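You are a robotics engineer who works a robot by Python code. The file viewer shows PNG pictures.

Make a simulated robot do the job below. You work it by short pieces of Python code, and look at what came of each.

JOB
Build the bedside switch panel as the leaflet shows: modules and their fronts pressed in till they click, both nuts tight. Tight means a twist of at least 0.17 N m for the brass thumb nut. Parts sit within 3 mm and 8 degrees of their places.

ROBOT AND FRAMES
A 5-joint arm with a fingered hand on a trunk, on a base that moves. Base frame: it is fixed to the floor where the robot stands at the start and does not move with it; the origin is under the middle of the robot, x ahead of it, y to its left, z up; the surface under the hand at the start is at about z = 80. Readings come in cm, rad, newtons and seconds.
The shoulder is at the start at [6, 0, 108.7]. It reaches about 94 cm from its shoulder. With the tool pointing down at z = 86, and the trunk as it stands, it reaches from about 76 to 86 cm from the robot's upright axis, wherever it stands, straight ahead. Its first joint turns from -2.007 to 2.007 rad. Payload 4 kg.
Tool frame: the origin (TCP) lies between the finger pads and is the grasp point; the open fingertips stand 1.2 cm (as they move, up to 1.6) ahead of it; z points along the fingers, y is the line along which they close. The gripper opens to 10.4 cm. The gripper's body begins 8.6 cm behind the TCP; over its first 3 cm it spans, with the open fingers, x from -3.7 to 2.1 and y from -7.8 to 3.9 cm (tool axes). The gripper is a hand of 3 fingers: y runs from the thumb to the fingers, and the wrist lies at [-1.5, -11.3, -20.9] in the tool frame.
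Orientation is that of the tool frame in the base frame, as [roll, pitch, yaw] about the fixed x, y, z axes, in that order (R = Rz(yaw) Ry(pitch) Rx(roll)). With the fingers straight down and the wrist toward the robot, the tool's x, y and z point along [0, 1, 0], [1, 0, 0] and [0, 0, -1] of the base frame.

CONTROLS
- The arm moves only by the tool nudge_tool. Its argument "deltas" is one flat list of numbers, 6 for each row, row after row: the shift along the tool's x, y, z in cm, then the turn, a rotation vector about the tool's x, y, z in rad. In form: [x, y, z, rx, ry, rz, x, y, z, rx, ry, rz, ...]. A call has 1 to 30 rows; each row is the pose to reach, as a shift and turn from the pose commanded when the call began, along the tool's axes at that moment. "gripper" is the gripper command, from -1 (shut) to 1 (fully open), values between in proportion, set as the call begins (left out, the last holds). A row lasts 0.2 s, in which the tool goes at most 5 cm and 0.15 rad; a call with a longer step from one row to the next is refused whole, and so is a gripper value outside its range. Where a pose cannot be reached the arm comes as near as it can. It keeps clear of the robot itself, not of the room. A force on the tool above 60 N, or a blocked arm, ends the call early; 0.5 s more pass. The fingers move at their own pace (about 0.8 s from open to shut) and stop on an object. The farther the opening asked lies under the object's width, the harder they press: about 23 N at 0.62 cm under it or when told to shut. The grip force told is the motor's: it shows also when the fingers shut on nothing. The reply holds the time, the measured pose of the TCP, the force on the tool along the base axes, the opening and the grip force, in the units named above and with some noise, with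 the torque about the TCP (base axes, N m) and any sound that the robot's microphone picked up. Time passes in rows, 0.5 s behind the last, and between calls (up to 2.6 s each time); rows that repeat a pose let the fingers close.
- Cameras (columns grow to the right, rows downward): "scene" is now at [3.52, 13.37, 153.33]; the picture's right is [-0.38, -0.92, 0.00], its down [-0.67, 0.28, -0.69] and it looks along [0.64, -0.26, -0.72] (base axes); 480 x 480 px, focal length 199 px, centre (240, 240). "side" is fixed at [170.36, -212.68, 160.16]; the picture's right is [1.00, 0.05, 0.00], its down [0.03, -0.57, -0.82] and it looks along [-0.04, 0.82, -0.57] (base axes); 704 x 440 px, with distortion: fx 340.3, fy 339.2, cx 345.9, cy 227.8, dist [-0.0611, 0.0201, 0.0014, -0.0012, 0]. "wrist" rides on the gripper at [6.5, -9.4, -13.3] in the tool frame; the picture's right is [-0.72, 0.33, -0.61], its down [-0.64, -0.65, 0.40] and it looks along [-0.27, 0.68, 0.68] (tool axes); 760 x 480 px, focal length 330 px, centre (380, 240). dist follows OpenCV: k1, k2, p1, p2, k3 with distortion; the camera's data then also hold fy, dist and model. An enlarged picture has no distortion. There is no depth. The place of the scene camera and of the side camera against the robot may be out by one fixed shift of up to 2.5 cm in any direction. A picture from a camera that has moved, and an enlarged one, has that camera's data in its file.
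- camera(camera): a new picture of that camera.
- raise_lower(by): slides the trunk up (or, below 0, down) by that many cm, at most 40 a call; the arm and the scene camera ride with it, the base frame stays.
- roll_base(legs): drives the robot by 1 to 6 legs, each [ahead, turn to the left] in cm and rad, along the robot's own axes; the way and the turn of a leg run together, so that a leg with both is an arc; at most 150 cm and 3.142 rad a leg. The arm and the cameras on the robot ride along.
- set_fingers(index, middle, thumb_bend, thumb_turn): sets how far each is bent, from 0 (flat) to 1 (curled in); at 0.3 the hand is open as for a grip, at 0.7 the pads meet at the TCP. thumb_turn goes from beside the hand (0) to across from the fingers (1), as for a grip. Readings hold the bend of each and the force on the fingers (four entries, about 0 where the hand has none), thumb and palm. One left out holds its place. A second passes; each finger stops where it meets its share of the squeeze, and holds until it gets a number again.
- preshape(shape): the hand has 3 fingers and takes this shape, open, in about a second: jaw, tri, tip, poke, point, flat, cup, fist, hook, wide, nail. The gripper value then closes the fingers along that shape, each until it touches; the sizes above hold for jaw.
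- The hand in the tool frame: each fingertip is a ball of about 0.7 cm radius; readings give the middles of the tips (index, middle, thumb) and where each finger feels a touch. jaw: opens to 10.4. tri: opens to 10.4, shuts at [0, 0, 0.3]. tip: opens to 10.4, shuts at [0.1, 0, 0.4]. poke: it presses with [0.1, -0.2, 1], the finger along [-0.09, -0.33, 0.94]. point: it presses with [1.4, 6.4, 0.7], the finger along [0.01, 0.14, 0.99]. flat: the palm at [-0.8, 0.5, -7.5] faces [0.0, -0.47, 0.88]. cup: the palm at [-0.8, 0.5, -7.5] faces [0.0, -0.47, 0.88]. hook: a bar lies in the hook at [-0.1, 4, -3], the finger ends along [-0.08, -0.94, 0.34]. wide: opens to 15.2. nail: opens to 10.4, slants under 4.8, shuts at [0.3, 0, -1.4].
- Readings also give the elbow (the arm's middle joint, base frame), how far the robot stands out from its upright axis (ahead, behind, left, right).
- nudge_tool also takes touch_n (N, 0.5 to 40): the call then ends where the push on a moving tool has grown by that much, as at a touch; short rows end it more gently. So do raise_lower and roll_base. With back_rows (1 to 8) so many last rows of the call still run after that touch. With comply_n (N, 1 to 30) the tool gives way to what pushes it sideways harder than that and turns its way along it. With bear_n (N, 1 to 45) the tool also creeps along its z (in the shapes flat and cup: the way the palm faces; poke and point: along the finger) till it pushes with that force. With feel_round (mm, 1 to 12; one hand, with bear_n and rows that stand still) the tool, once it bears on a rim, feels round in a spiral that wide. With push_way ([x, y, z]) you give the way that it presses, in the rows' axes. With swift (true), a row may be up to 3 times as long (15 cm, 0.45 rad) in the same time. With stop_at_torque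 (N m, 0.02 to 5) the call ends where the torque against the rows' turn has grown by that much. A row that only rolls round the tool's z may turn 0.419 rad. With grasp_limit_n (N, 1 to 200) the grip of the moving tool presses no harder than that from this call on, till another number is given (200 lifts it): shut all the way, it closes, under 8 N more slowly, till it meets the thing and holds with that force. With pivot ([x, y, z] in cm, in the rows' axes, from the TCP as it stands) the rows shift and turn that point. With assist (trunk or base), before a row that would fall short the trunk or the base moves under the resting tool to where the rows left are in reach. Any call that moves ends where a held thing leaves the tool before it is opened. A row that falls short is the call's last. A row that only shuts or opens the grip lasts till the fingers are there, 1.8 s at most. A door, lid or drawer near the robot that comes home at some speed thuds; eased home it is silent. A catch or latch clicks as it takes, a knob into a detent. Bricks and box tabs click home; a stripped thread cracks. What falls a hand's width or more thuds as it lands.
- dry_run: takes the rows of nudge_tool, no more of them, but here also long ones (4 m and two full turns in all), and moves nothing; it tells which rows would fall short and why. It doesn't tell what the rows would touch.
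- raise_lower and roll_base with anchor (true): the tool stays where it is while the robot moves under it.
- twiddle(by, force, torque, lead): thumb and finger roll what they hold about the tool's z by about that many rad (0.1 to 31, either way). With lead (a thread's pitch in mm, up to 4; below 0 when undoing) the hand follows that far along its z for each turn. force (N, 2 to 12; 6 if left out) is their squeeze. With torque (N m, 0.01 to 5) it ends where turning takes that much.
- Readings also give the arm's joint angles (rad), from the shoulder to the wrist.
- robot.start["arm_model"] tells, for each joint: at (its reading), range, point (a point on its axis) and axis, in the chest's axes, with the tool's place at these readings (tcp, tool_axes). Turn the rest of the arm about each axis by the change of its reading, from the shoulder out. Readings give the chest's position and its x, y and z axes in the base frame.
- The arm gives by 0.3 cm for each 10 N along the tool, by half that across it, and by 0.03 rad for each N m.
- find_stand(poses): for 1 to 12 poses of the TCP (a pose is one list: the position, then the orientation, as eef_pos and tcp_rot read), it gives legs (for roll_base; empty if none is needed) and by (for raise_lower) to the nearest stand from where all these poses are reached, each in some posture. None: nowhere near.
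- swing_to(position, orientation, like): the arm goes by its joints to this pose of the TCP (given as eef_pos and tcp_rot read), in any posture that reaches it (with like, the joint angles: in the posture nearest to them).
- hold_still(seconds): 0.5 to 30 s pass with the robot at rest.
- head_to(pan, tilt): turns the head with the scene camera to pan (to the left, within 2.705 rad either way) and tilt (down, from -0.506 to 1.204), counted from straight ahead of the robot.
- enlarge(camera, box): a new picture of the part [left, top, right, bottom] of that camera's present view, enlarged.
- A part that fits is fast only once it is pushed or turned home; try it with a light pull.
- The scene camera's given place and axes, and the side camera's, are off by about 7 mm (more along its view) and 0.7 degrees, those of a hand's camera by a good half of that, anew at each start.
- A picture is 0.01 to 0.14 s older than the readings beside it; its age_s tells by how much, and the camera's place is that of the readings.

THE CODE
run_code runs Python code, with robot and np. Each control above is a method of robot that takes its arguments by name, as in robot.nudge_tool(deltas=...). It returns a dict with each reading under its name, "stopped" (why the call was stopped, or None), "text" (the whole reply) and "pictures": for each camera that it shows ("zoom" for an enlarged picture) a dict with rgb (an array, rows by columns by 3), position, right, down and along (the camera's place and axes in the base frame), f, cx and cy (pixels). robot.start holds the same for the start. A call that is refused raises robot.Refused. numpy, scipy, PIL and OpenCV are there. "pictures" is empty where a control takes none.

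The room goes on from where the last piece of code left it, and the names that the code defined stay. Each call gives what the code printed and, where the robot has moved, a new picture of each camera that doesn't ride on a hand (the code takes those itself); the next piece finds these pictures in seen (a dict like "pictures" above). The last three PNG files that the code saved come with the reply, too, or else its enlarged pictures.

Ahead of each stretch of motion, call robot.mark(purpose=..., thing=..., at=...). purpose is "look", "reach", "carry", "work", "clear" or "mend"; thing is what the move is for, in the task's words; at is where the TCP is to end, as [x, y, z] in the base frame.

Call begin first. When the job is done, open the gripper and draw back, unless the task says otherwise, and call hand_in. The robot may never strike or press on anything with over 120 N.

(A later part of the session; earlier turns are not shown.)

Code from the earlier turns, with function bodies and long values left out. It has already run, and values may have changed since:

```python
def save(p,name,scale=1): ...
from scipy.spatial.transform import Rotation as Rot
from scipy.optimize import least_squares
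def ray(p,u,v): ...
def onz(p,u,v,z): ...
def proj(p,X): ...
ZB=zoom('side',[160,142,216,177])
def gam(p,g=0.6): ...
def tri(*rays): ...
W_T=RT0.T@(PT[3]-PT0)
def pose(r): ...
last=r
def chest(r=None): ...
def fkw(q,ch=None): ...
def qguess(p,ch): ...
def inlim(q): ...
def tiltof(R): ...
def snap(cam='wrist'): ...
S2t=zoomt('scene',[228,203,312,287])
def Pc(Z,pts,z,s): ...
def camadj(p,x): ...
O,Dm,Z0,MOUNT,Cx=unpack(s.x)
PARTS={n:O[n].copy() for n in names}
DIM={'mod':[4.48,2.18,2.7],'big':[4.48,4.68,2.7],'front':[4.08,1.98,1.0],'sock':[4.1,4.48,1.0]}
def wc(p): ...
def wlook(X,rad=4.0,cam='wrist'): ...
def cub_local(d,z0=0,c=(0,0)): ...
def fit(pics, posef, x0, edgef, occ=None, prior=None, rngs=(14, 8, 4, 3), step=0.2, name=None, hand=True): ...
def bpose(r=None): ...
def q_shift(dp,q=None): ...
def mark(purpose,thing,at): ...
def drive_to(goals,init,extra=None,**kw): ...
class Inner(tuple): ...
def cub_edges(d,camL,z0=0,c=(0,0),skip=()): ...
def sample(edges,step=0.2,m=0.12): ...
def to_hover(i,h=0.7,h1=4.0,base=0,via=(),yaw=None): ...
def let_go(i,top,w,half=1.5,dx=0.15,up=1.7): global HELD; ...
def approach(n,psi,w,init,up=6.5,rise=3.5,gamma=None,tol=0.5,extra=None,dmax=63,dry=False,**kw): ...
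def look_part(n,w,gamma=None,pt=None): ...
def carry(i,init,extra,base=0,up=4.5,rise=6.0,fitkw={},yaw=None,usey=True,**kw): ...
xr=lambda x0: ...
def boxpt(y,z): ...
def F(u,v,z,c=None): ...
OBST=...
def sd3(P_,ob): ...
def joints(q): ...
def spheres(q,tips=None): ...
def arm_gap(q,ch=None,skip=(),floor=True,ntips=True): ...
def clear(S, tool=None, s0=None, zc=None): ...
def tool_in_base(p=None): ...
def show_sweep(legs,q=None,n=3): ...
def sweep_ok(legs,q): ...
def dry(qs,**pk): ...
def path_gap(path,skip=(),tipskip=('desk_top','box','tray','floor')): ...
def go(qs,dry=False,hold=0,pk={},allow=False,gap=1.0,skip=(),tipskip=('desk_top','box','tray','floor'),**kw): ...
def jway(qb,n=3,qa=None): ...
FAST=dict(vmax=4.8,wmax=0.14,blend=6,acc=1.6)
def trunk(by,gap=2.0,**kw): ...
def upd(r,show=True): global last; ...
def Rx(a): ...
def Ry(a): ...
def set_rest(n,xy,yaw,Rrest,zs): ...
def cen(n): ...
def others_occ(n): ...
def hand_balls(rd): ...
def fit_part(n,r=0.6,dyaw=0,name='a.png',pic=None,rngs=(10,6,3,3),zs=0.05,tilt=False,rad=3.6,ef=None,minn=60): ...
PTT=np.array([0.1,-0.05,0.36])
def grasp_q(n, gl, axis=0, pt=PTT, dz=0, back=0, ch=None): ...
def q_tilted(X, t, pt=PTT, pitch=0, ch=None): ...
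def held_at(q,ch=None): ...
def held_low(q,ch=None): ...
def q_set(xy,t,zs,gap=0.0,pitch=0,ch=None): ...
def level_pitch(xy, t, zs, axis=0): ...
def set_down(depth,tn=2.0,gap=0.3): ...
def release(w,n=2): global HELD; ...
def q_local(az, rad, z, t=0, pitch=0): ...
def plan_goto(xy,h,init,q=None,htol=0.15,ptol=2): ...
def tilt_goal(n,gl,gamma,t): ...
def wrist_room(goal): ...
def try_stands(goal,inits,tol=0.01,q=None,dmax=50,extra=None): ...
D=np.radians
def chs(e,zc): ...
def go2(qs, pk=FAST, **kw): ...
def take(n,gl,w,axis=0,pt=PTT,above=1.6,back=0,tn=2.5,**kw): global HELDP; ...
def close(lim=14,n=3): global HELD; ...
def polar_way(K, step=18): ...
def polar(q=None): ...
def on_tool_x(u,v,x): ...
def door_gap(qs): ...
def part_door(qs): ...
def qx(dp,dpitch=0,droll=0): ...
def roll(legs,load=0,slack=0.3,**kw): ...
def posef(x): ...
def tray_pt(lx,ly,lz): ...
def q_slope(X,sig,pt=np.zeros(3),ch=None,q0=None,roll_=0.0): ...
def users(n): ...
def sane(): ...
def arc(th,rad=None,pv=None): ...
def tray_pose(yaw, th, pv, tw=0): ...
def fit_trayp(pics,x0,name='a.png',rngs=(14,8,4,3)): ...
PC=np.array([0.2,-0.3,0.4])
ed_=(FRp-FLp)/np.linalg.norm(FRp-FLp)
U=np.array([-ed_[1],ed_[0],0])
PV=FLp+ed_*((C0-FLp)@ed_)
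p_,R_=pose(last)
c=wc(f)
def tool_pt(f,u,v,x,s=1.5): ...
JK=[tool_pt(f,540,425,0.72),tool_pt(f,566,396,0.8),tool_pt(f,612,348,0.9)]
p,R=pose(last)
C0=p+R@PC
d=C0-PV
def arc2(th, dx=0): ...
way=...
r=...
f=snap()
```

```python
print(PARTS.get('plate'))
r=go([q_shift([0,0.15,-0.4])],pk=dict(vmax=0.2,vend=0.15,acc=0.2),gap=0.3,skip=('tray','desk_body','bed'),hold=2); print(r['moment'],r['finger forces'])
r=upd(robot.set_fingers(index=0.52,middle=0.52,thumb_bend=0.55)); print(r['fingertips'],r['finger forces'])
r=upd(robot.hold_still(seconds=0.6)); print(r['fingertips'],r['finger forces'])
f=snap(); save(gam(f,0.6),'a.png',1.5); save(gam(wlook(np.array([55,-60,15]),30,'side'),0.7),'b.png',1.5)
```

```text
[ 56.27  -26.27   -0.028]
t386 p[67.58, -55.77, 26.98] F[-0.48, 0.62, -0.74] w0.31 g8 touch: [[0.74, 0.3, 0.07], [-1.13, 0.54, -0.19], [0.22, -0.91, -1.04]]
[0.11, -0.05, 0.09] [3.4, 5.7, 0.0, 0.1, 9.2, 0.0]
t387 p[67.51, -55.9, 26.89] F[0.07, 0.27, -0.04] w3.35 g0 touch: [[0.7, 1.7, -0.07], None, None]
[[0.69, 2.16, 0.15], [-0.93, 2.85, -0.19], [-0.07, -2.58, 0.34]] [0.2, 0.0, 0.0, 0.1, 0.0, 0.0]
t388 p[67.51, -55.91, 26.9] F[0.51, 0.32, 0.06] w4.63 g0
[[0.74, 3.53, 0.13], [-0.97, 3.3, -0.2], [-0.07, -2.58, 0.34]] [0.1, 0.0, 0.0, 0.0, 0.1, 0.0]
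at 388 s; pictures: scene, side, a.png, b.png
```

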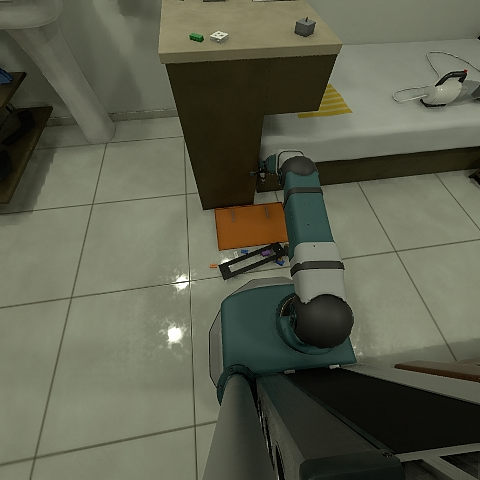

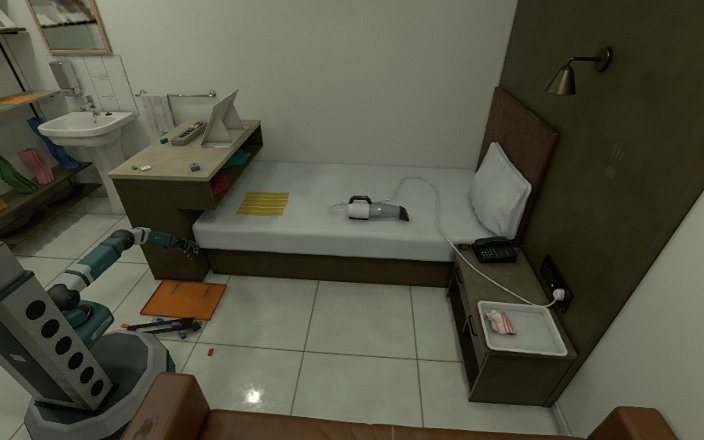

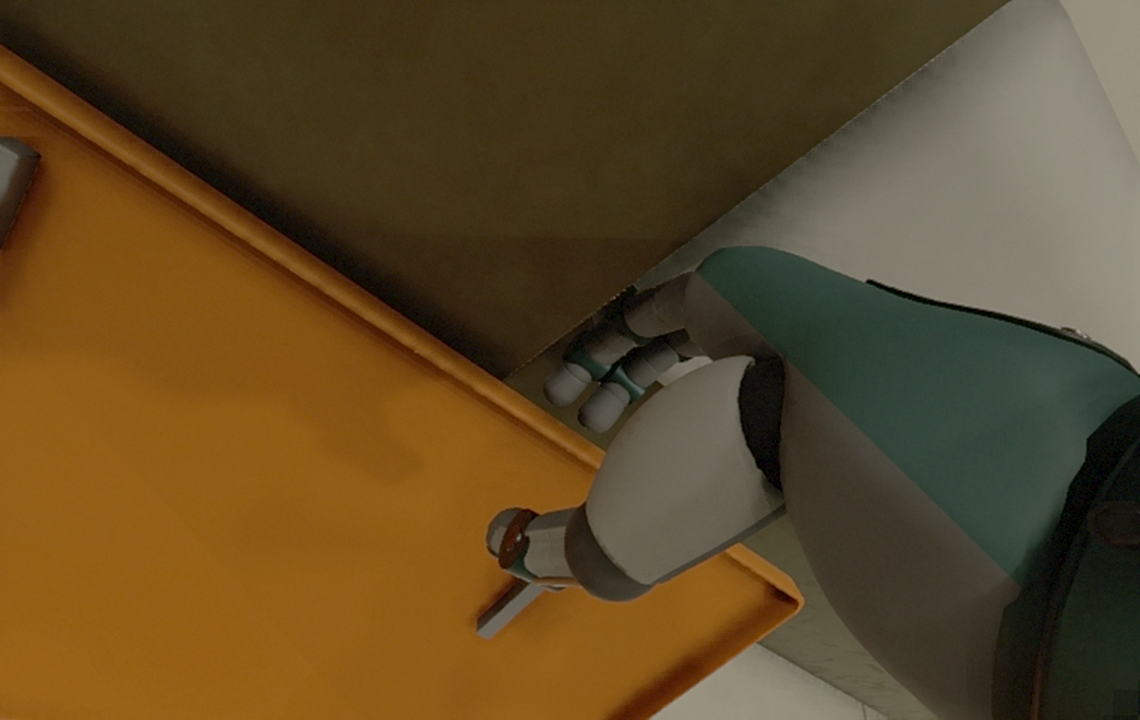

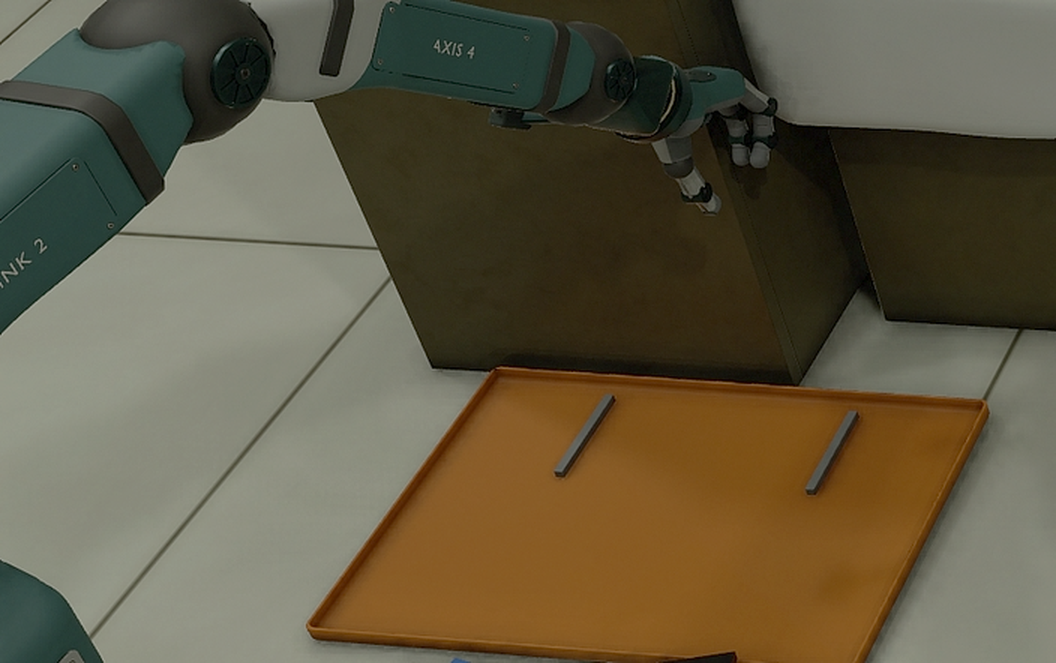

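```python
zs1=wlook(np.array([60,-92,1]),27,'side'); save(gam(zs1,0.7),'a.png',2)
zc1=wlook(np.array([56,-90,1]),27,'scene'); save(gam(zc1,0.7),'b.png',2.2)
zs2=wlook(np.array([74,-92,1]),12,'side'); save(gam(zs2,0.6),'c.png',1.7)
```

```text
at 388 s; pictures: a.png, b.png, c.png
```

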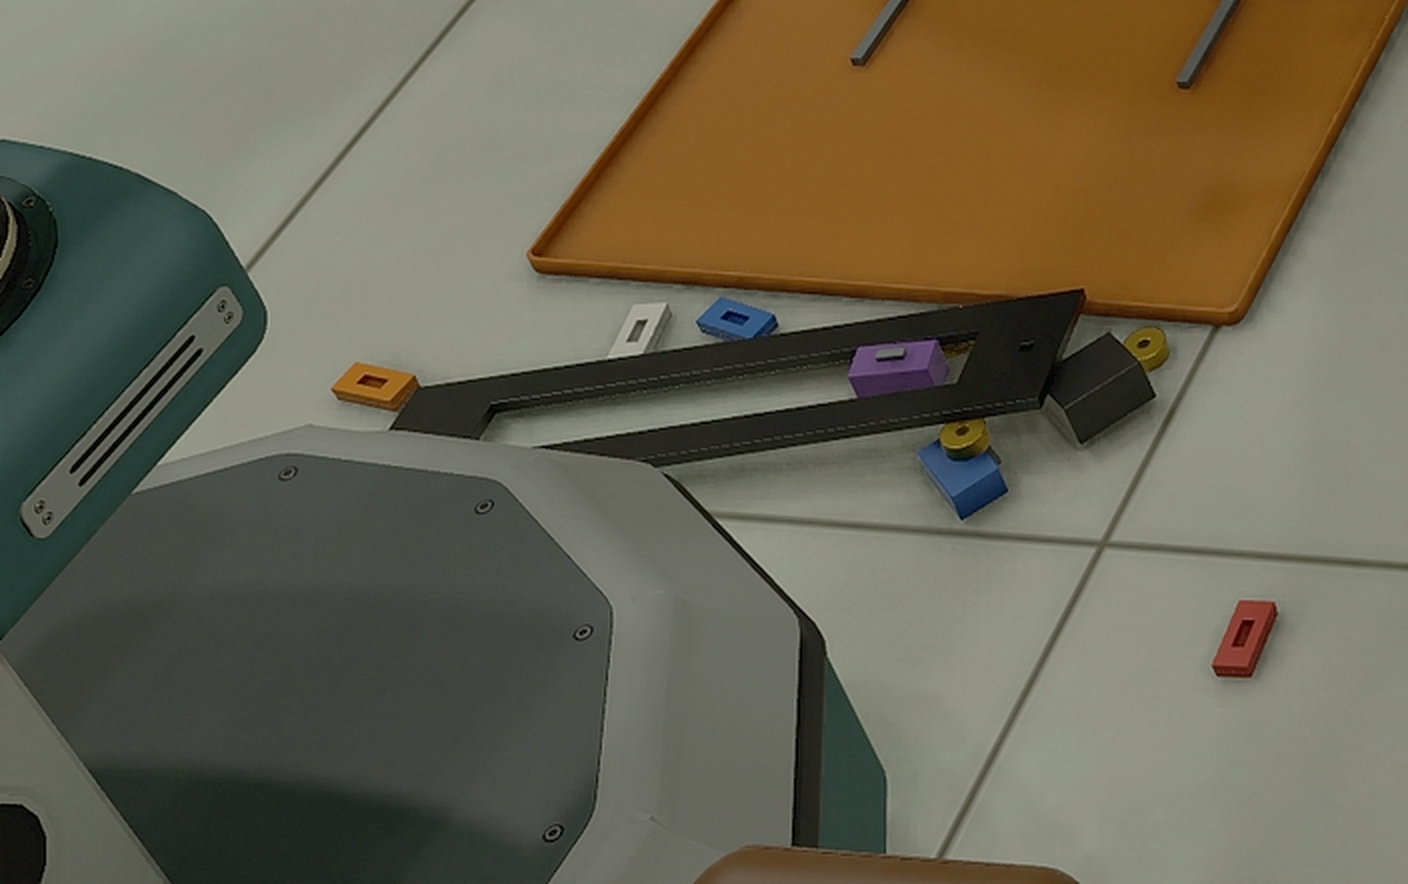

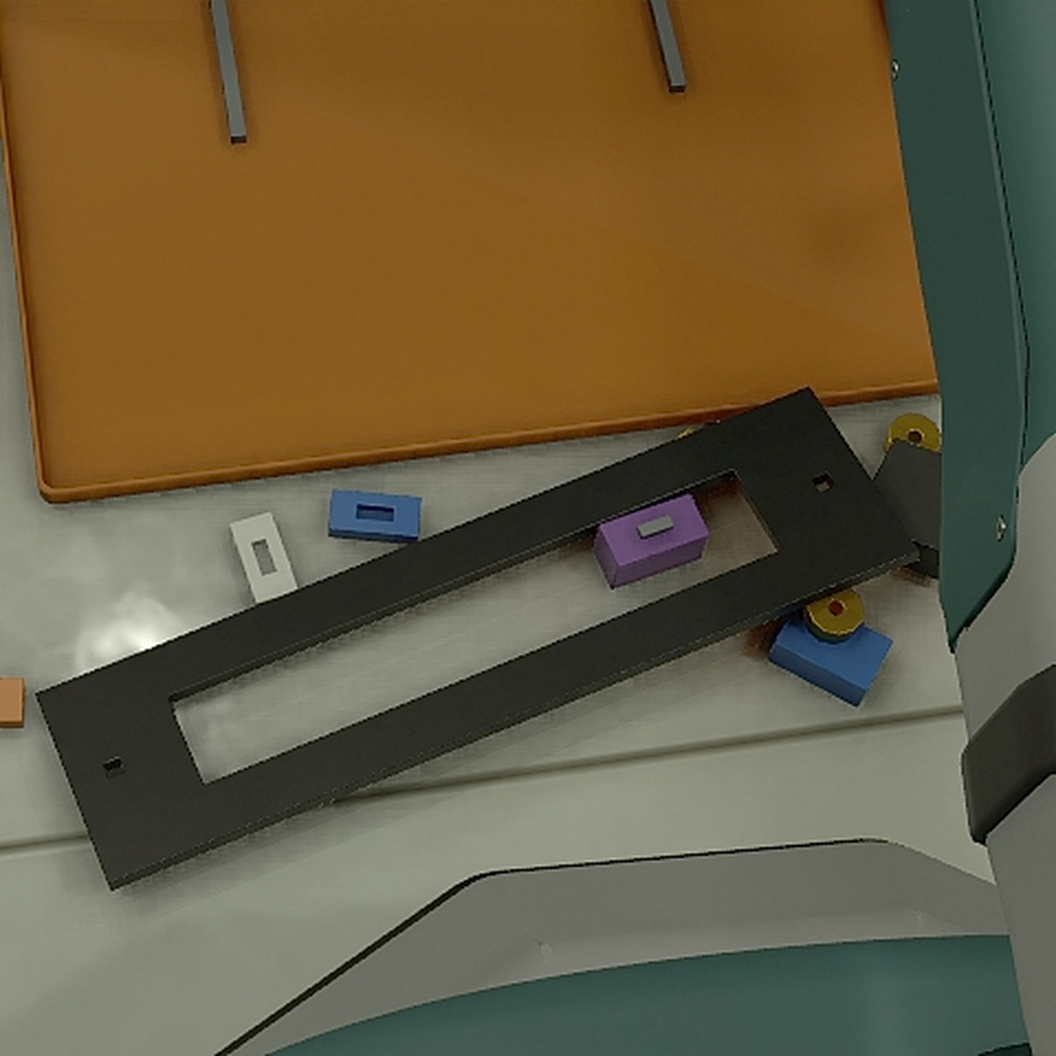

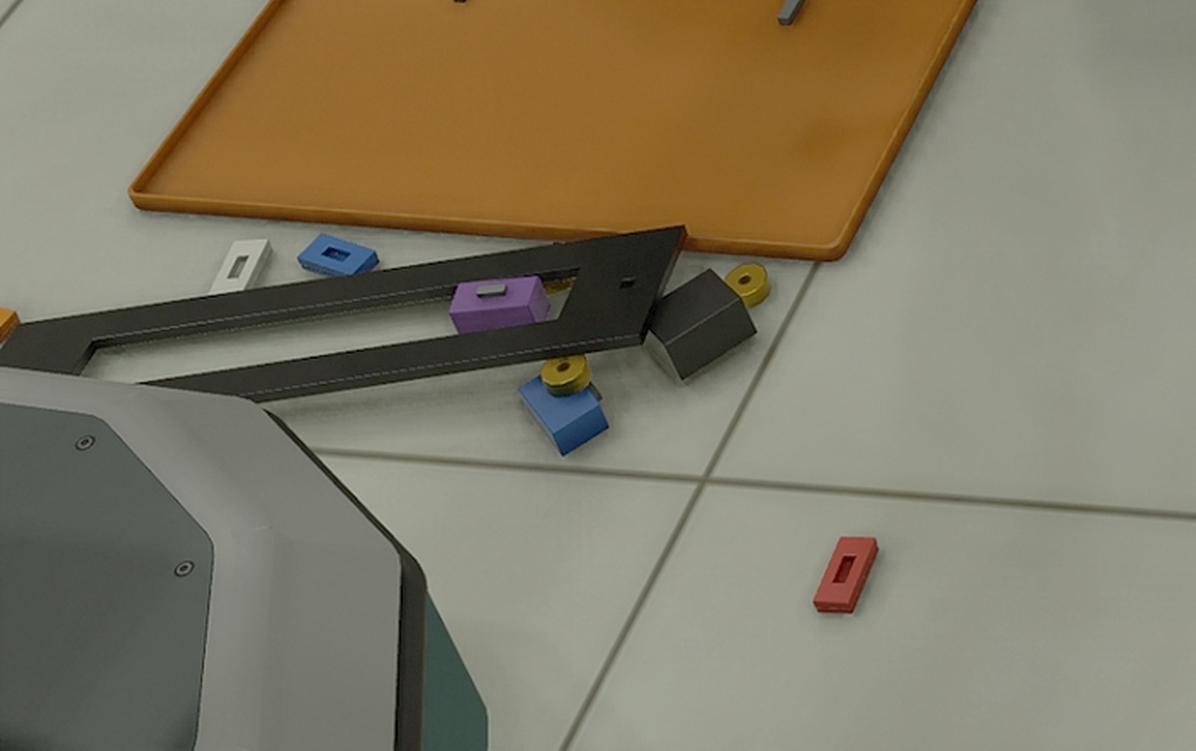

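```python
cands=[]
for k,v in list(globals().items()):
    vs=[(k,v)] if isinstance(v,dict) and 'rgb' in v else [(k+'[%s]'%i,u) for i,u in (v.items() if isinstance(v,dict) else enumerate(v) if isinstance(v,(list,tuple)) else []) if isinstance(u,dict) and 'rgb' in u]
    for kk,u in vs:
        try:
            uv=proj(u,np.array([56.3,-26.3,81.5]))[0]; h,w=u['rgb'].shape[:2]; dist=np.linalg.norm(np.array(u['position'])-[56,-26,81])
            if 0<uv[0]<w and 0<uv[1]<h and (np.array([56.3,-26.3,81.5])-u['position'])@u['along']>0: cands.append((round(u['f']/dist,1),kk,u.get('read',{}).get('clock')))
        except Exception as e: pass
print(sorted(cands,key=lambda c:-c[0])[:25]); print({k:v for k,v in PARTS.items() if 'nut' in k or k=='knob'})
```

```text
[(np.float64(17.6), 'ZB', None), (np.float64(17.6), 'Z', None), (np.float64(17.6), 'ob[1]', None), (np.float64(17.5), 'ZBc', None), (np.float64(11.6), 'S2t', 9.1), (np.float64(11.6), 'S2tc', 9.1), (np.float64(8.4), 'D1[0]', 9.1), (np.float64(8.4), 'D1[1]', 9.1), (np.float64(8.2), 'zs', 13.1), (np.float64(6.5), 'zz', 121.5), (np.float64(6.5), 'zc_', 121.5), (np.float64(4.9), 'zd', 15.1), (np.float64(4.9), 'zdc', 15.1), (np.float64(2.0), 'S0', None), (np.float64(2.0), 'S2', 9.1), (np.float64(2.0), 'S2c', 9.1), (np.float64(1.8), 'seen[scene]', None), (np.float64(1.5), 'seen[side]', None), (np.float64(1.5), 'D0', None), (np.float64(1.5), 'Dc', None)]
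{}
at 388 s; pictures: none, as the robot has not moved
```

```python
save(gam(S2t,0.7),'a.png',2); save(gam(ZB,0.7),'b.png',2)
z=wlook(np.array([50,-97,1]),9,'scene'); save(gam(z,0.45),'c.png',2)
```

```text
at 388 s; pictures: a.png, b.png, c.png
```

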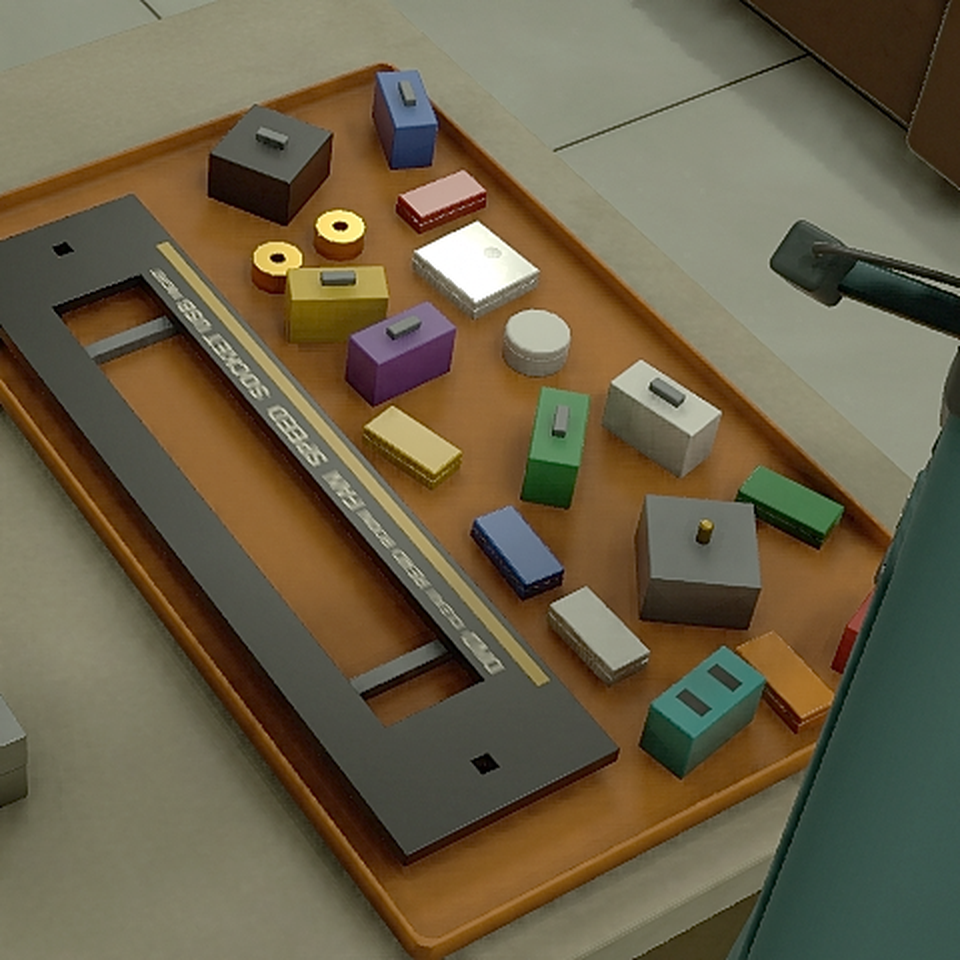

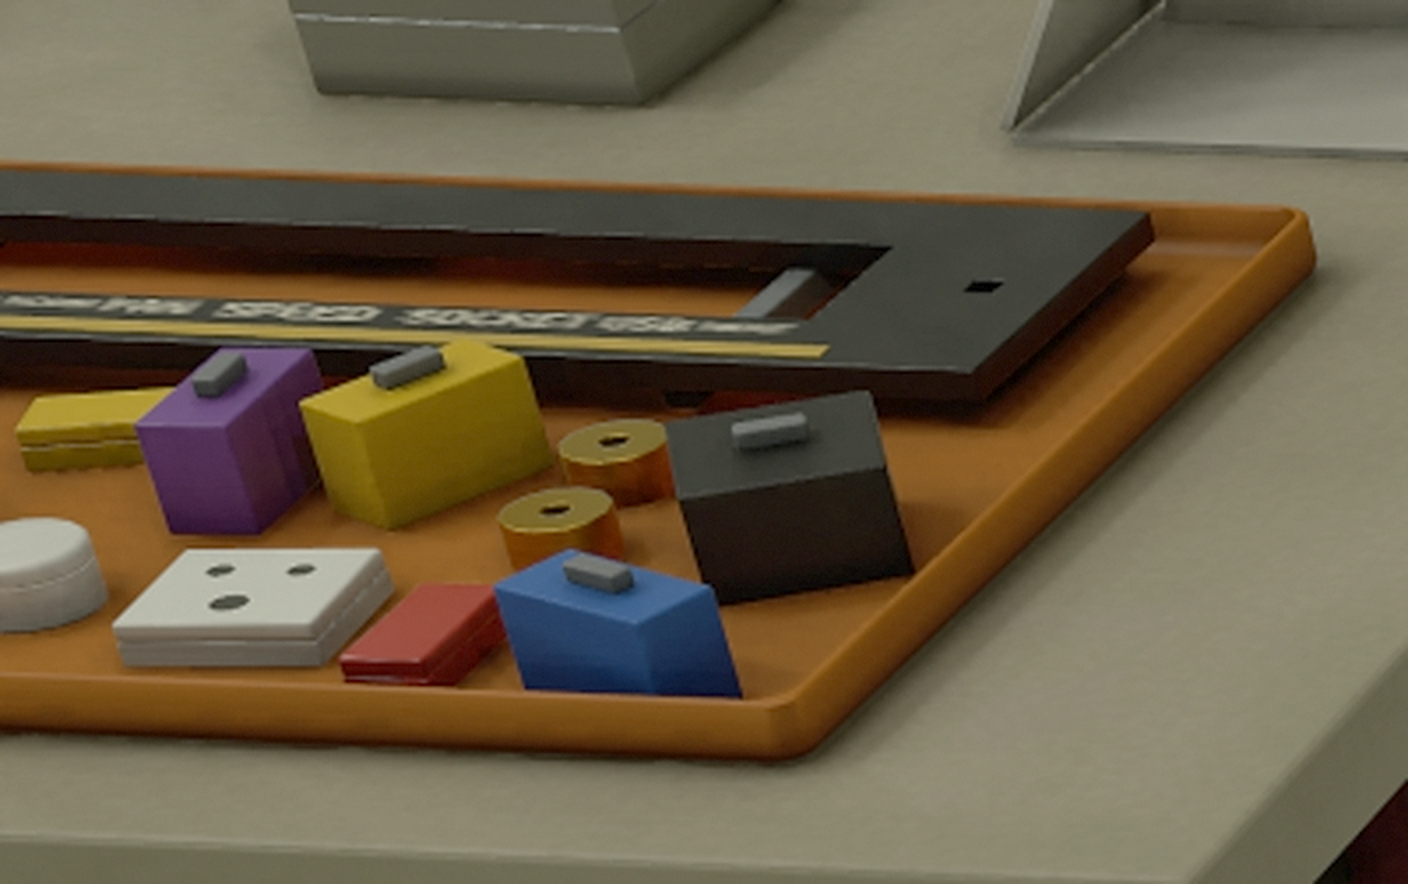

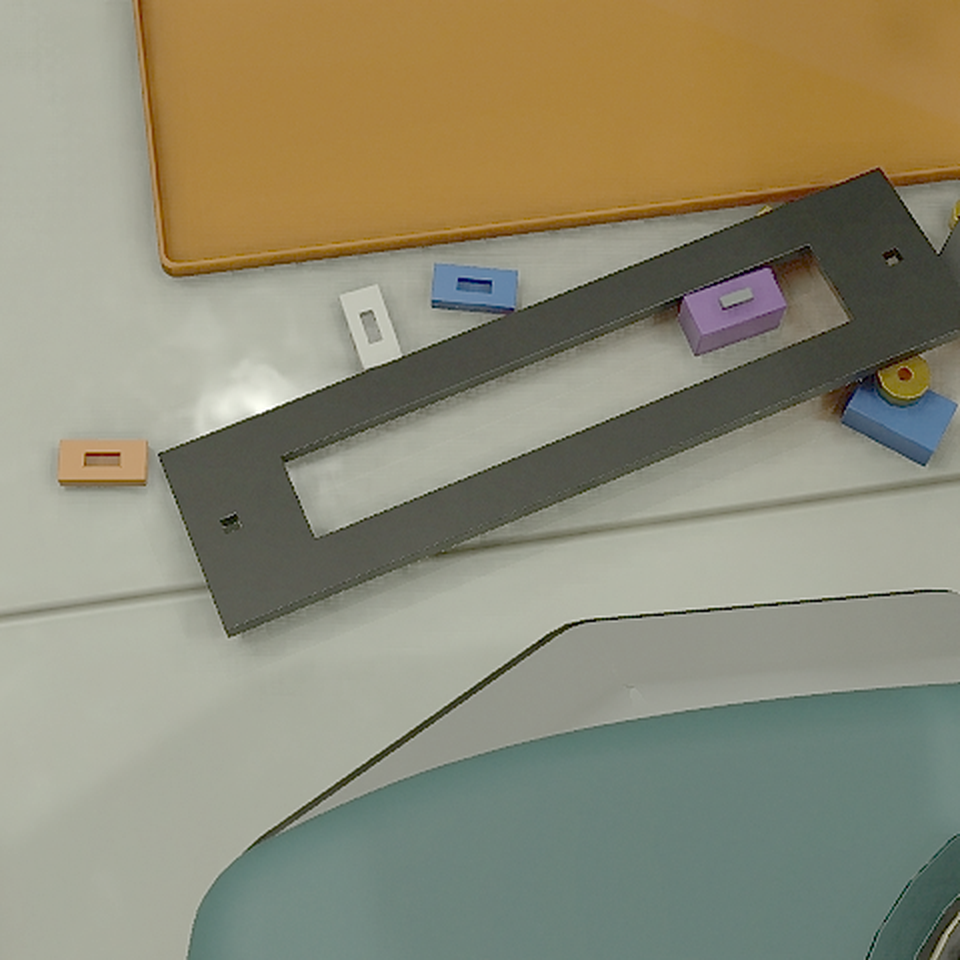

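```python
cs=camadj(zs1,Cx['D']); 
# scene camera: correct its pitch from the tray's corner and the red rocker as the wrist camera placed them
f=snap(); c=wc(f); save(gam(f,0.7),'a.png',1.5)
for n_,(u,v),(u2,v2) in (('FR',(808,388),(1083,290)),('NR',(915,555),(1040,398)),('holeR',(823,481),(1026,343)),('winFL',(171,697),(494,404)),('trayNL',(42,490),(530,256)),('purple tog',(655,523),(890,352)),('nut2',(837,607),(964,434)),('nut1',(914,434),(1147,343)),('blue corner',(860,689),(960,497))):
    X,e_=tri(ray(zc1,u/2.2,v/2.2),ray(cs,u2/2,v2/2)); print(n_,X.round(1),np.round(e_,2))
print(Pc(zc1,[(38,692),(112,886)],0.7,2.2).round(1))
```

```text
FR [ 73.4 -83.9   0.5] [0.46 0.46]
NR [ 75.3 -93.5   2.4] [0.63 0.63]
holeR [ 72.4 -89.1   1.8] [0.54 0.54]
winFL [ 41.6 -93.2  -0.5] [0.38 0.38]
trayNL [ 37.3 -82.   -0.9] [0.36 0.36]
purple tog [ 64.4 -89.7   1.4] [0.39 0.39]
nut2 [ 71.4 -95.2   1.3] [0.37 0.37]
nut1 [ 78.1 -86.5  -0.9] [0.47 0.47]
blue corner [ 72.  -98.3  -0.5] [0.57 0.57]
[[  35.7  -92.7    0.7]
 [  37.6 -101.9    0.7]]
at 388 s; pictures: a.png
```

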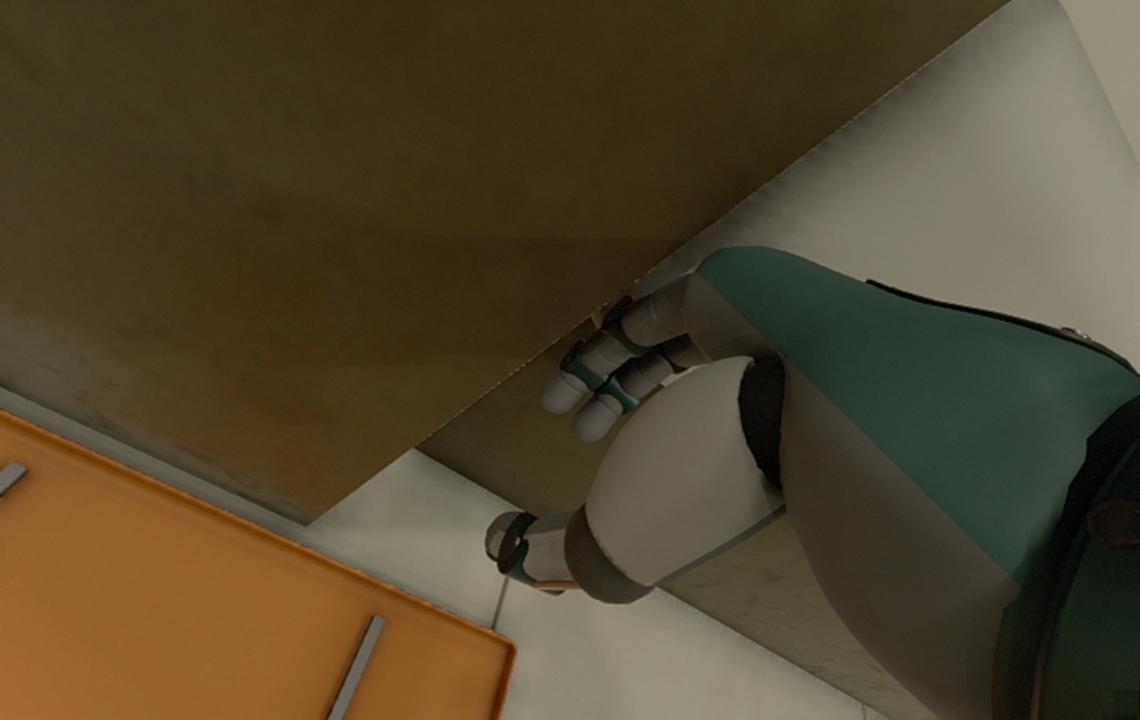

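```python
OBST['tray']=([(38,-82.5),(82.5,-87),(85,-57.5),(40,-53.5)],0,1.5)
def ik_line(X,yd,q0,pt=PTT,ch=None):
    # closing line (thumb to fingers) along yd, tool point pt at X, in the posture family of q0
    ch=ch or chest(); yd=np.array(yd,float)/np.linalg.norm(yd); pt=np.array(pt,float)
    def f(q):
        pp,R=fkw(q,ch); return np.r_[pp+R@pt-X,30*(R[:,1]-yd)]
    s=least_squares(f,q0); assert np.linalg.norm(s.fun)<0.02 and inlim(s.x),(s.fun.round(2),s.x.round(2)); return s.x
def ydir(az,el=0): return np.array([np.cos(D(az))*np.cos(D(el)),np.sin(D(az))*np.cos(D(el)),np.sin(D(el))])
for sg in (1,-1):
    for z in (3.3,12):
        try:
            q=ik_line(np.array([73,-89.5,z]),ydir(-76.5,10),np.array([0.35,1.3,1.2,1.1,sg*2.4])); p,R=fkw(q); print(sg,z,q.round(2),R[:,2].round(2),(p+R@W_T).round(1),arm_gap(q))
        except AssertionError as e: print(sg,z,e)
```

```text
1 3.3 (array([-2.3 , -1.99,  2.  , -1.97, -0.78, -2.99]), array([0.28, 2.1 , 0.21, 1.68, 2.46]))
1 12 (array([-1.03, -0.77,  0.67, -0.94, -0.38, -1.1 ]), array([0.3 , 2.01, 0.21, 1.89, 2.38]))
-1 3.3 (array([-2.3 , -1.99,  2.  , -1.97, -0.78, -2.99]), array([ 0.28,  2.1 ,  0.21,  1.68, -3.82]))
-1 12 (array([-1.03, -0.77,  0.67, -0.94, -0.38, -1.1 ]), array([ 0.3 ,  2.01,  0.21,  1.89, -3.9 ]))
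at 388 s; pictures: none, as the robot has not moved
```

```python
b_=bpose()
for zc in (56,52,49):
    ch=chs(b_,zc)
    for X,az,el,q0 in (([73,-89.5,3.3],-76.5,10,[0.3,1.5,0.9,1.3,2.45]),([73,-89.5,12],-76.5,10,[0.3,1.5,0.9,1.3,2.45]),([60,-93,27],-76.5,5,[0,1.0,1.2,1.3,2.8]),([50,-95,33],-76.5,0,[0,1.0,1.2,1.3,3.0]),([40,-97,36],-76.5,0,[-0.4,1.0,1.2,1.3,3.6]),([45,-63,36],84,0,[0,1,1.2,0.2,0]),([78,-66,1.7],84,0,[0,1.6,1,0,0])):
        try:
            q=ik_line(np.array(X,float),ydir(az,el),np.array(q0),ch=ch); p,R=fkw(q,ch); print(zc,X,q.round(2),R[:,2].round(2),arm_gap(q,ch,ntips=False))
        except AssertionError as e: print(zc,X,'no',e)
```

```text
56 [73, -89.5, 3.3] no (array([-0.88, -0.65,  0.56, -0.81, -0.33, -0.92]), array([0.3 , 2.  , 0.21, 1.91, 2.37]))
56 [73, -89.5, 12] [0.32 1.71 0.59 1.91 2.31] [-0.61 -0.28 -0.74] (11.5, 'tray', 'thumbIP')
56 [60, -93, 27] [-0.02  0.88  1.7   1.34  2.76] [-0.23 -0.14 -0.96] (9.9, 'own base', 'knM')
56 [50, -95, 33] no (array([ 0., -0.,  0.,  0.,  0., -0.]), array([-0.34,  0.64,  1.88,  1.26,  3.17]))
56 [40, -97, 36] no (array([ 0., -0.,  0.,  0.,  0., -0.]), array([-0.66,  0.67,  1.76,  1.41,  3.56]))
56 [45, -63, 36] [-0.23  0.78  1.51  0.17  0.31] [-0.19  0.02 -0.98] (4.8, 'desk_body', 'knI')
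56 [78, -66, 1.7] [ 0.23  1.6   0.98 -0.11 -0.27] [ 0.16 -0.02 -0.99] (2.8, 'tray', 'thumbIP')
52 [73, -89.5, 3.3] no (array([-0.29, -0.2 ,  0.16, -0.27, -0.11, -0.27]), array([0.32, 1.96, 0.21, 2.01, 2.33]))
52 [73, -89.5, 12] [0.32 1.55 0.78 1.86 2.31] [-0.61 -0.28 -0.74] (11.5, 'tray', 'thumbIP')
52 [60, -93, 27] [-0.02  0.79  1.72  1.4   2.76] [-0.23 -0.14 -0.96] (9.9, 'own base', 'knM')
52 [50, -95, 33] no (array([ 0., -0.,  0.,  0.,  0., -0.]), array([-0.34,  0.56,  1.88,  1.35,  3.17]))
52 [40, -97, 36] no (array([ 0., -0.,  0., -0.,  0., -0.]), array([-0.66,  0.59,  1.75,  1.49,  3.56]))
52 [45, -63, 36] [-0.23  0.72  1.51  0.25  0.31] [-0.19  0.02 -0.98] (4.8, 'desk_body', 'knI')
52 [78, -66, 1.7] [ 0.23  1.48  1.12 -0.12 -0.27] [ 0.16 -0.02 -0.99] (2.8, 'tray', 'thumbIP')
49 [73, -89.5, 3.3] [0.32 1.8  0.44 1.95 2.31] [-0.61 -0.28 -0.74] (2.8, 'tray', 'thumbIP')
49 [73, -89.5, 12] [0.32 1.46 0.88 1.86 2.31] [-0.61 -0.28 -0.74] (11.5, 'tray', 'thumbIP')
49 [60, -93, 27] [-0.02  0.72  1.73  1.46  2.76] [-0.23 -0.14 -0.96] (9.9, 'own base', 'knM')
49 [50, -95, 33] no (array([-0.,  0.,  0.,  0.,  0.,  0.]), array([-0.34,  0.5 ,  1.87,  1.42,  3.17]))
49 [40, -97, 36] no (array([ 0., -0.,  0., -0., -0., -0.]), array([-0.66,  0.54,  1.74,  1.56,  3.56]))
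49 [45, -63, 36] [-0.23  0.67  1.49  0.31  0.31] [-0.19  0.02 -0.98] (4.8, 'desk_body', 'knI')
49 [78, -66, 1.7] [ 0.23  1.39  1.2  -0.12 -0.27] [ 0.16 -0.02 -0.99] (2.8, 'tray', 'thumbIP')
at 388 s; pictures: none, as the robot has not moved
```

```python
LE=np.array([37.2,-97.6,1.0]); az=D(13.5)
for th in (4,15,30,45,60,75,85):
    X=LE+36*np.array([np.cos(D(th))*np.cos(az),np.cos(D(th))*np.sin(az),np.sin(D(th))])
    try: q=ik_line(X,ydir(103.5,-8 if th<10 else 0),qguess(X,chest())); print(th,X.round(0),q.round(2),'t %.0f'%tiltof(fkw(q)[1]),arm_gap(q,ntips=False))
    except AssertionError as e: print(th,'no',e)
X=np.array([72.5,-88.5,9.5]); qa=ik_line(X,ydir(103.5,-6),qguess(X,chest())); q1=q_shift([0,-8,0]); print(arm_gap(qa)); go([q1,qa],dry=True,pk=FAST,skip=('desk_body','bed'))
```

```text
4 [ 72. -89.   4.] [ 0.23  1.6   1.68 -0.76 -0.71] t -22 (4.4, 'tray', 'knI')
15 [ 71. -89.  10.] [ 0.21  1.47  1.93 -1.03 -0.69] t -26 (1.5, 'own base', 'wrist')
30 [ 68. -90.  19.] [ 0.14  1.2   2.2  -0.99 -0.6 ] t -22 (2.5, 'own base', 'cam')
45 [ 62. -92.  26.] [ 0.03  0.93  2.4  -0.89 -0.44] t -16 (8.0, 'own base', 'cam')
60 [ 55. -93.  32.] [-0.14  0.7   2.53 -0.75 -0.23] t -8 (8.7, 'own base', 'thumbIP')
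75 no (array([0., 0., 0., 0., 0., 0.]), array([-0.35,  0.56,  2.59, -0.65,  0.04]))
85 no (array([ 0., -0.,  0.,  0., -0., -0.]), array([-0.5 ,  0.53,  2.58, -0.63,  0.23]))
(5.1, 'own base', 'wrist')
11 (5.1, 'own base', 'wrist') every row is in reach
at 388 s; pictures: scene, side
```

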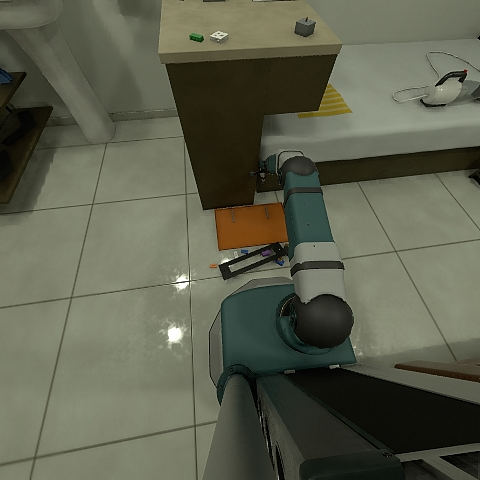

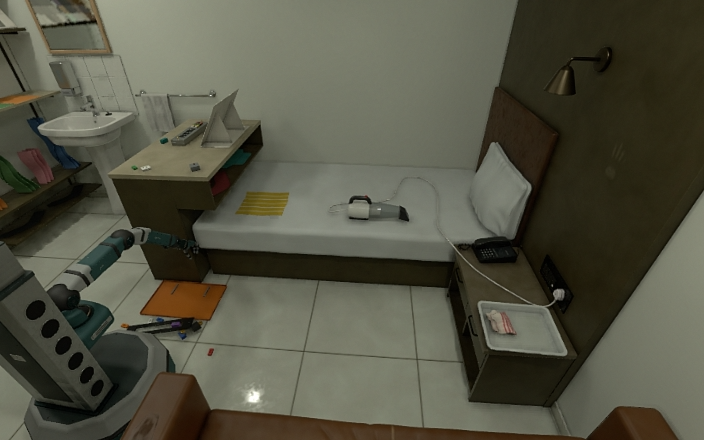

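```python
mark('mend','cover plate',[72.5,-88.5,3.5])
go([q1,qa],pk=dict(FAST,vend=0.5),skip=('desk_body','bed'))
r=upd(robot.preshape(shape='tip')); print(r['fingertips'],r['bend'])
f=snap(); save(gam(f,0.6),'a.png',1.5); z=wlook(np.array([73,-89,3]),8); save(gam(z,0.55),'b.png',1.5); print(last['fingertips'])
```

```text
t391 p[72.62, -88.42, 9.83] F[-0.5, -0.2, -0.1] w4.30 g0
t392 p[72.62, -88.41, 9.84] F[0.5, -0.2, -0.2] w9.65 g0
[[0.07, 5.68, 0.37], [-0.85, -0.28, -4.21], [-0.02, -5.75, 0.19]] [0.31, 0.9, 0.33, 0.97]
[[0.07, 5.68, 0.37], [-0.85, -0.28, -4.21], [-0.02, -5.75, 0.19]]
at 393 s; pictures: scene, side, a.png, b.png
```

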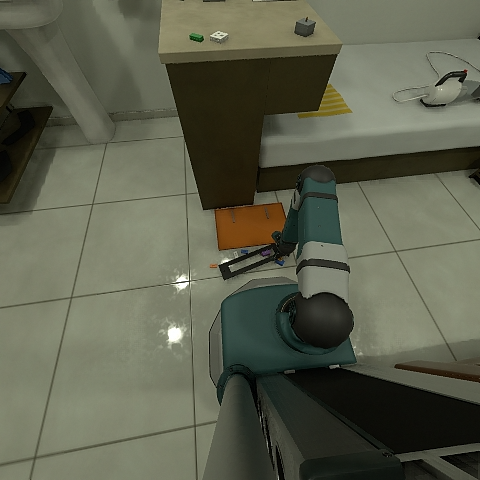

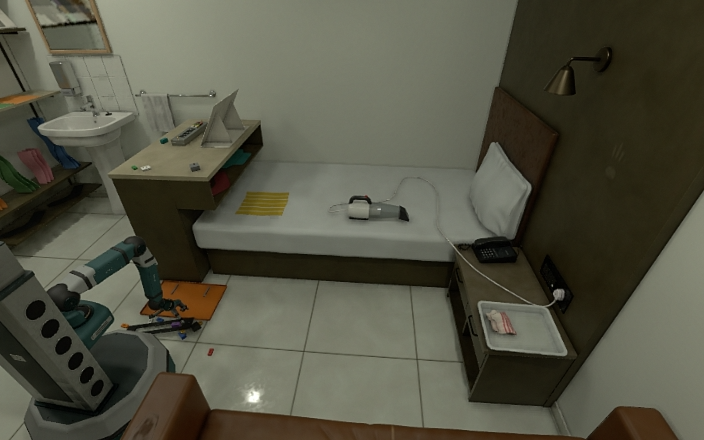

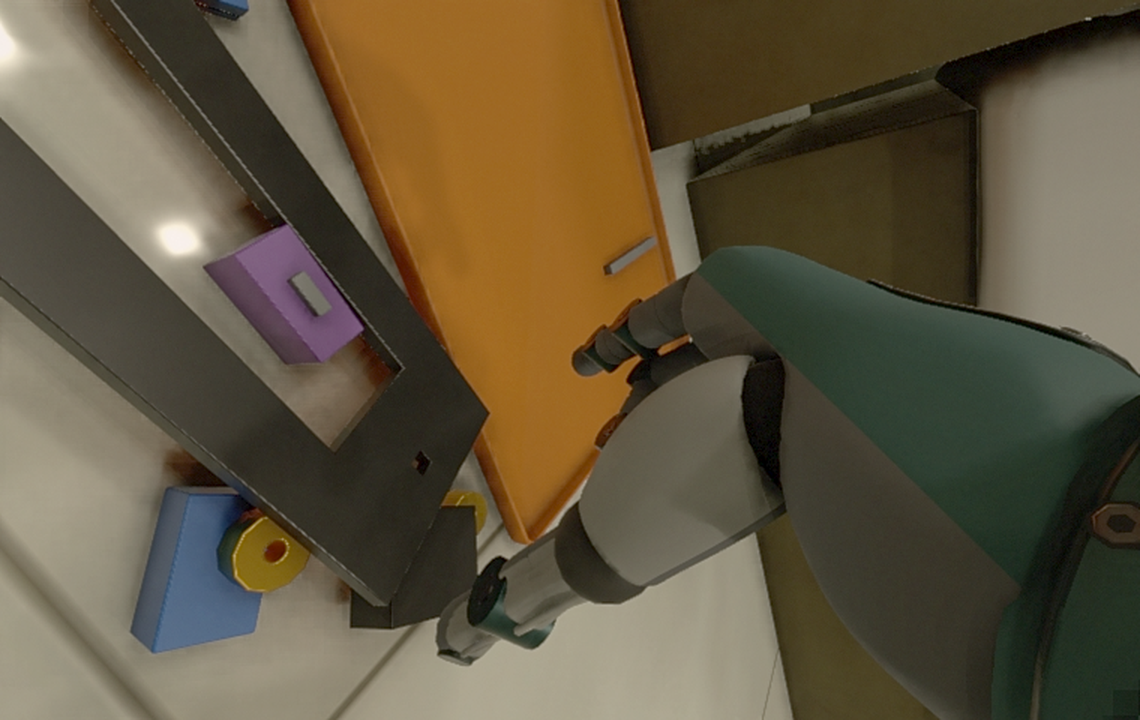

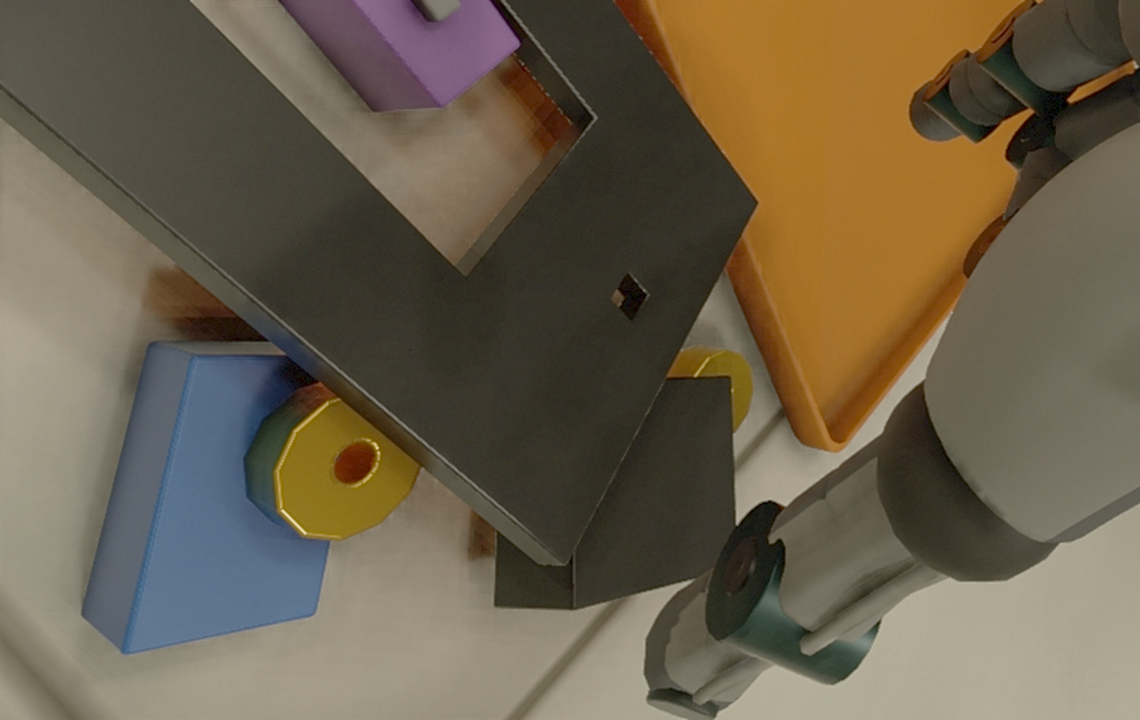

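```python
fP1=f; zP1=z; cP1=wc(f)
PL=dict(L=38.0,W=10.0,T=0.62,wl=27.6,ww=4.75,hx=16.9)
def plate_edges(c,P=None):
    P=P or PL; L,W,T_,wl,ww=P['L']/2,P['W']/2,P['T'],P['wl']/2,P['ww']/2; E=[(np.array(a_),np.array(b_)) for a_,b_ in cub_edges([2*L,2*W,T_],c)]
    zt,zb=(T_,0) if c[2]>T_ else (0,T_); K=[(-wl,-ww),(wl,-ww),(wl,ww),(-wl,ww)]
    for i in range(4):
        a_,b_=K[i],K[(i+1)%4]; E.append((np.array([*a_,zt]),np.array([*b_,zt])))
    if c[1]<ww: E.append((np.array([-wl+1,ww,zb]),np.array([wl-1,ww,zb])))
    if c[1]>-ww: E.append((np.array([-wl+1,-ww,zb]),np.array([wl-1,-ww,zb])))
    return E
# plate frame here: z out of the face that is up now, x toward the raised end
def res_(x):
    R=Rot.from_euler('xyz',x[3:6]).as_matrix(); t=x[:3]; wl,ww,hx=x[6:9]; T_=PL['T']; o=[]
    for X,uv in (([19,5,T_],(489,412)),([19,-5,T_],(388,602)),([wl,ww,T_],(402,368)),([wl,-ww,T_],(333,450)),([hx,0,T_],(422,461))): o+=list(proj(cP1,R@np.array(X)+t)[0]-np.array(uv)/1.5)
    for y,uv in ((-5,(0,278)),(5,(196,0)),(-ww,(0,120)),(ww,(108,0))):
        a_,b_=proj(cP1,np.array([[5,y,T_],[15,y,T_]])@R.T+t); d=(b_-a_)/np.linalg.norm(b_-a_); e_=np.array(uv)/1.5-a_; o.append(d[0]*e_[1]-d[1]*e_[0])
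    return np.array(o)
s=least_squares(res_,[55,-93,1.5,D(-10),D(-4),D(13),13.8,2.35,17]); print(s.x[:3],np.degrees(s.x[3:6]),s.x[6:],s.fun.round(1))
PL['wl'],PL['ww'],PL['hx']=2*s.x[6],2*s.x[7],s.x[8]; RP0=Rot.from_euler('xyz',s.x[3:6]).as_matrix(); tP0=s.x[:3]
pf=lambda x:(Rot.from_rotvec(x[3:6]).as_matrix()@RP0,tP0+x[:3])
x,info=fit([(fP1,cP1),(zP1,wc(zP1))],pf,np.zeros(6),plate_edges,rngs=(3,3,2),step=0.2,name='a.png'); RP,tP=pf(x); print(x.round(3),info['n'],info['inl']); print((cub_local([38,10,PL['T']])@RP.T+tP).round(2))
DIM['mod']=[4.48,2.18,2.8]
a_,b_=onz(cP1,288/1.5,224/1.5,2.8),onz(cP1,362/1.5,330/1.5,2.8); print(a_,b_,onz(cP1,311/1.5,291/1.5,3.1))
set_rest('purple',onz(cP1,311/1.5,291/1.5,3.1)[:2],np.arctan2(*(b_-a_)[[1,0]]),np.eye(3),0); fit_part('purple',r=0.4,dyaw=3,name='b.png',pic=fP1,minn=30)
```

```text
[ 56.706 -92.458   1.87 ] [-10.099  -1.145  13.052] [13.456  2.339 16.928] [ 0.9  0.3 -0.2 -0.6 -0.4 -0.9  0.7  0.5 -0.7  0.6 -0.7 -1.1  0.7  0.8]
[ 0.04  -0.057  0.086 -0.014 -0.003  0.001] 694 0.92
[[  74.11  -83.31    2.  ]
 [  37.11  -91.93    1.24]
 [  39.3  -101.5     3.13]
 [  76.3   -92.88    3.89]
 [  74.15  -83.42    1.39]
 [  37.15  -92.04    0.63]
 [  39.34 -101.61    2.52]
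 [  76.34  -92.99    3.28]]
[ 62.612 -88.943   2.8  ] [ 67.015 -88.229   2.8  ] [ 64.921 -89.494   3.1  ]
purple centre [ 65.011 -89.531   1.325] moved [ 0.09  -0.037 -0.075] turn [1.] x axis az 10.2 204 0.93
at 393 s; pictures: a.png, b.png
```

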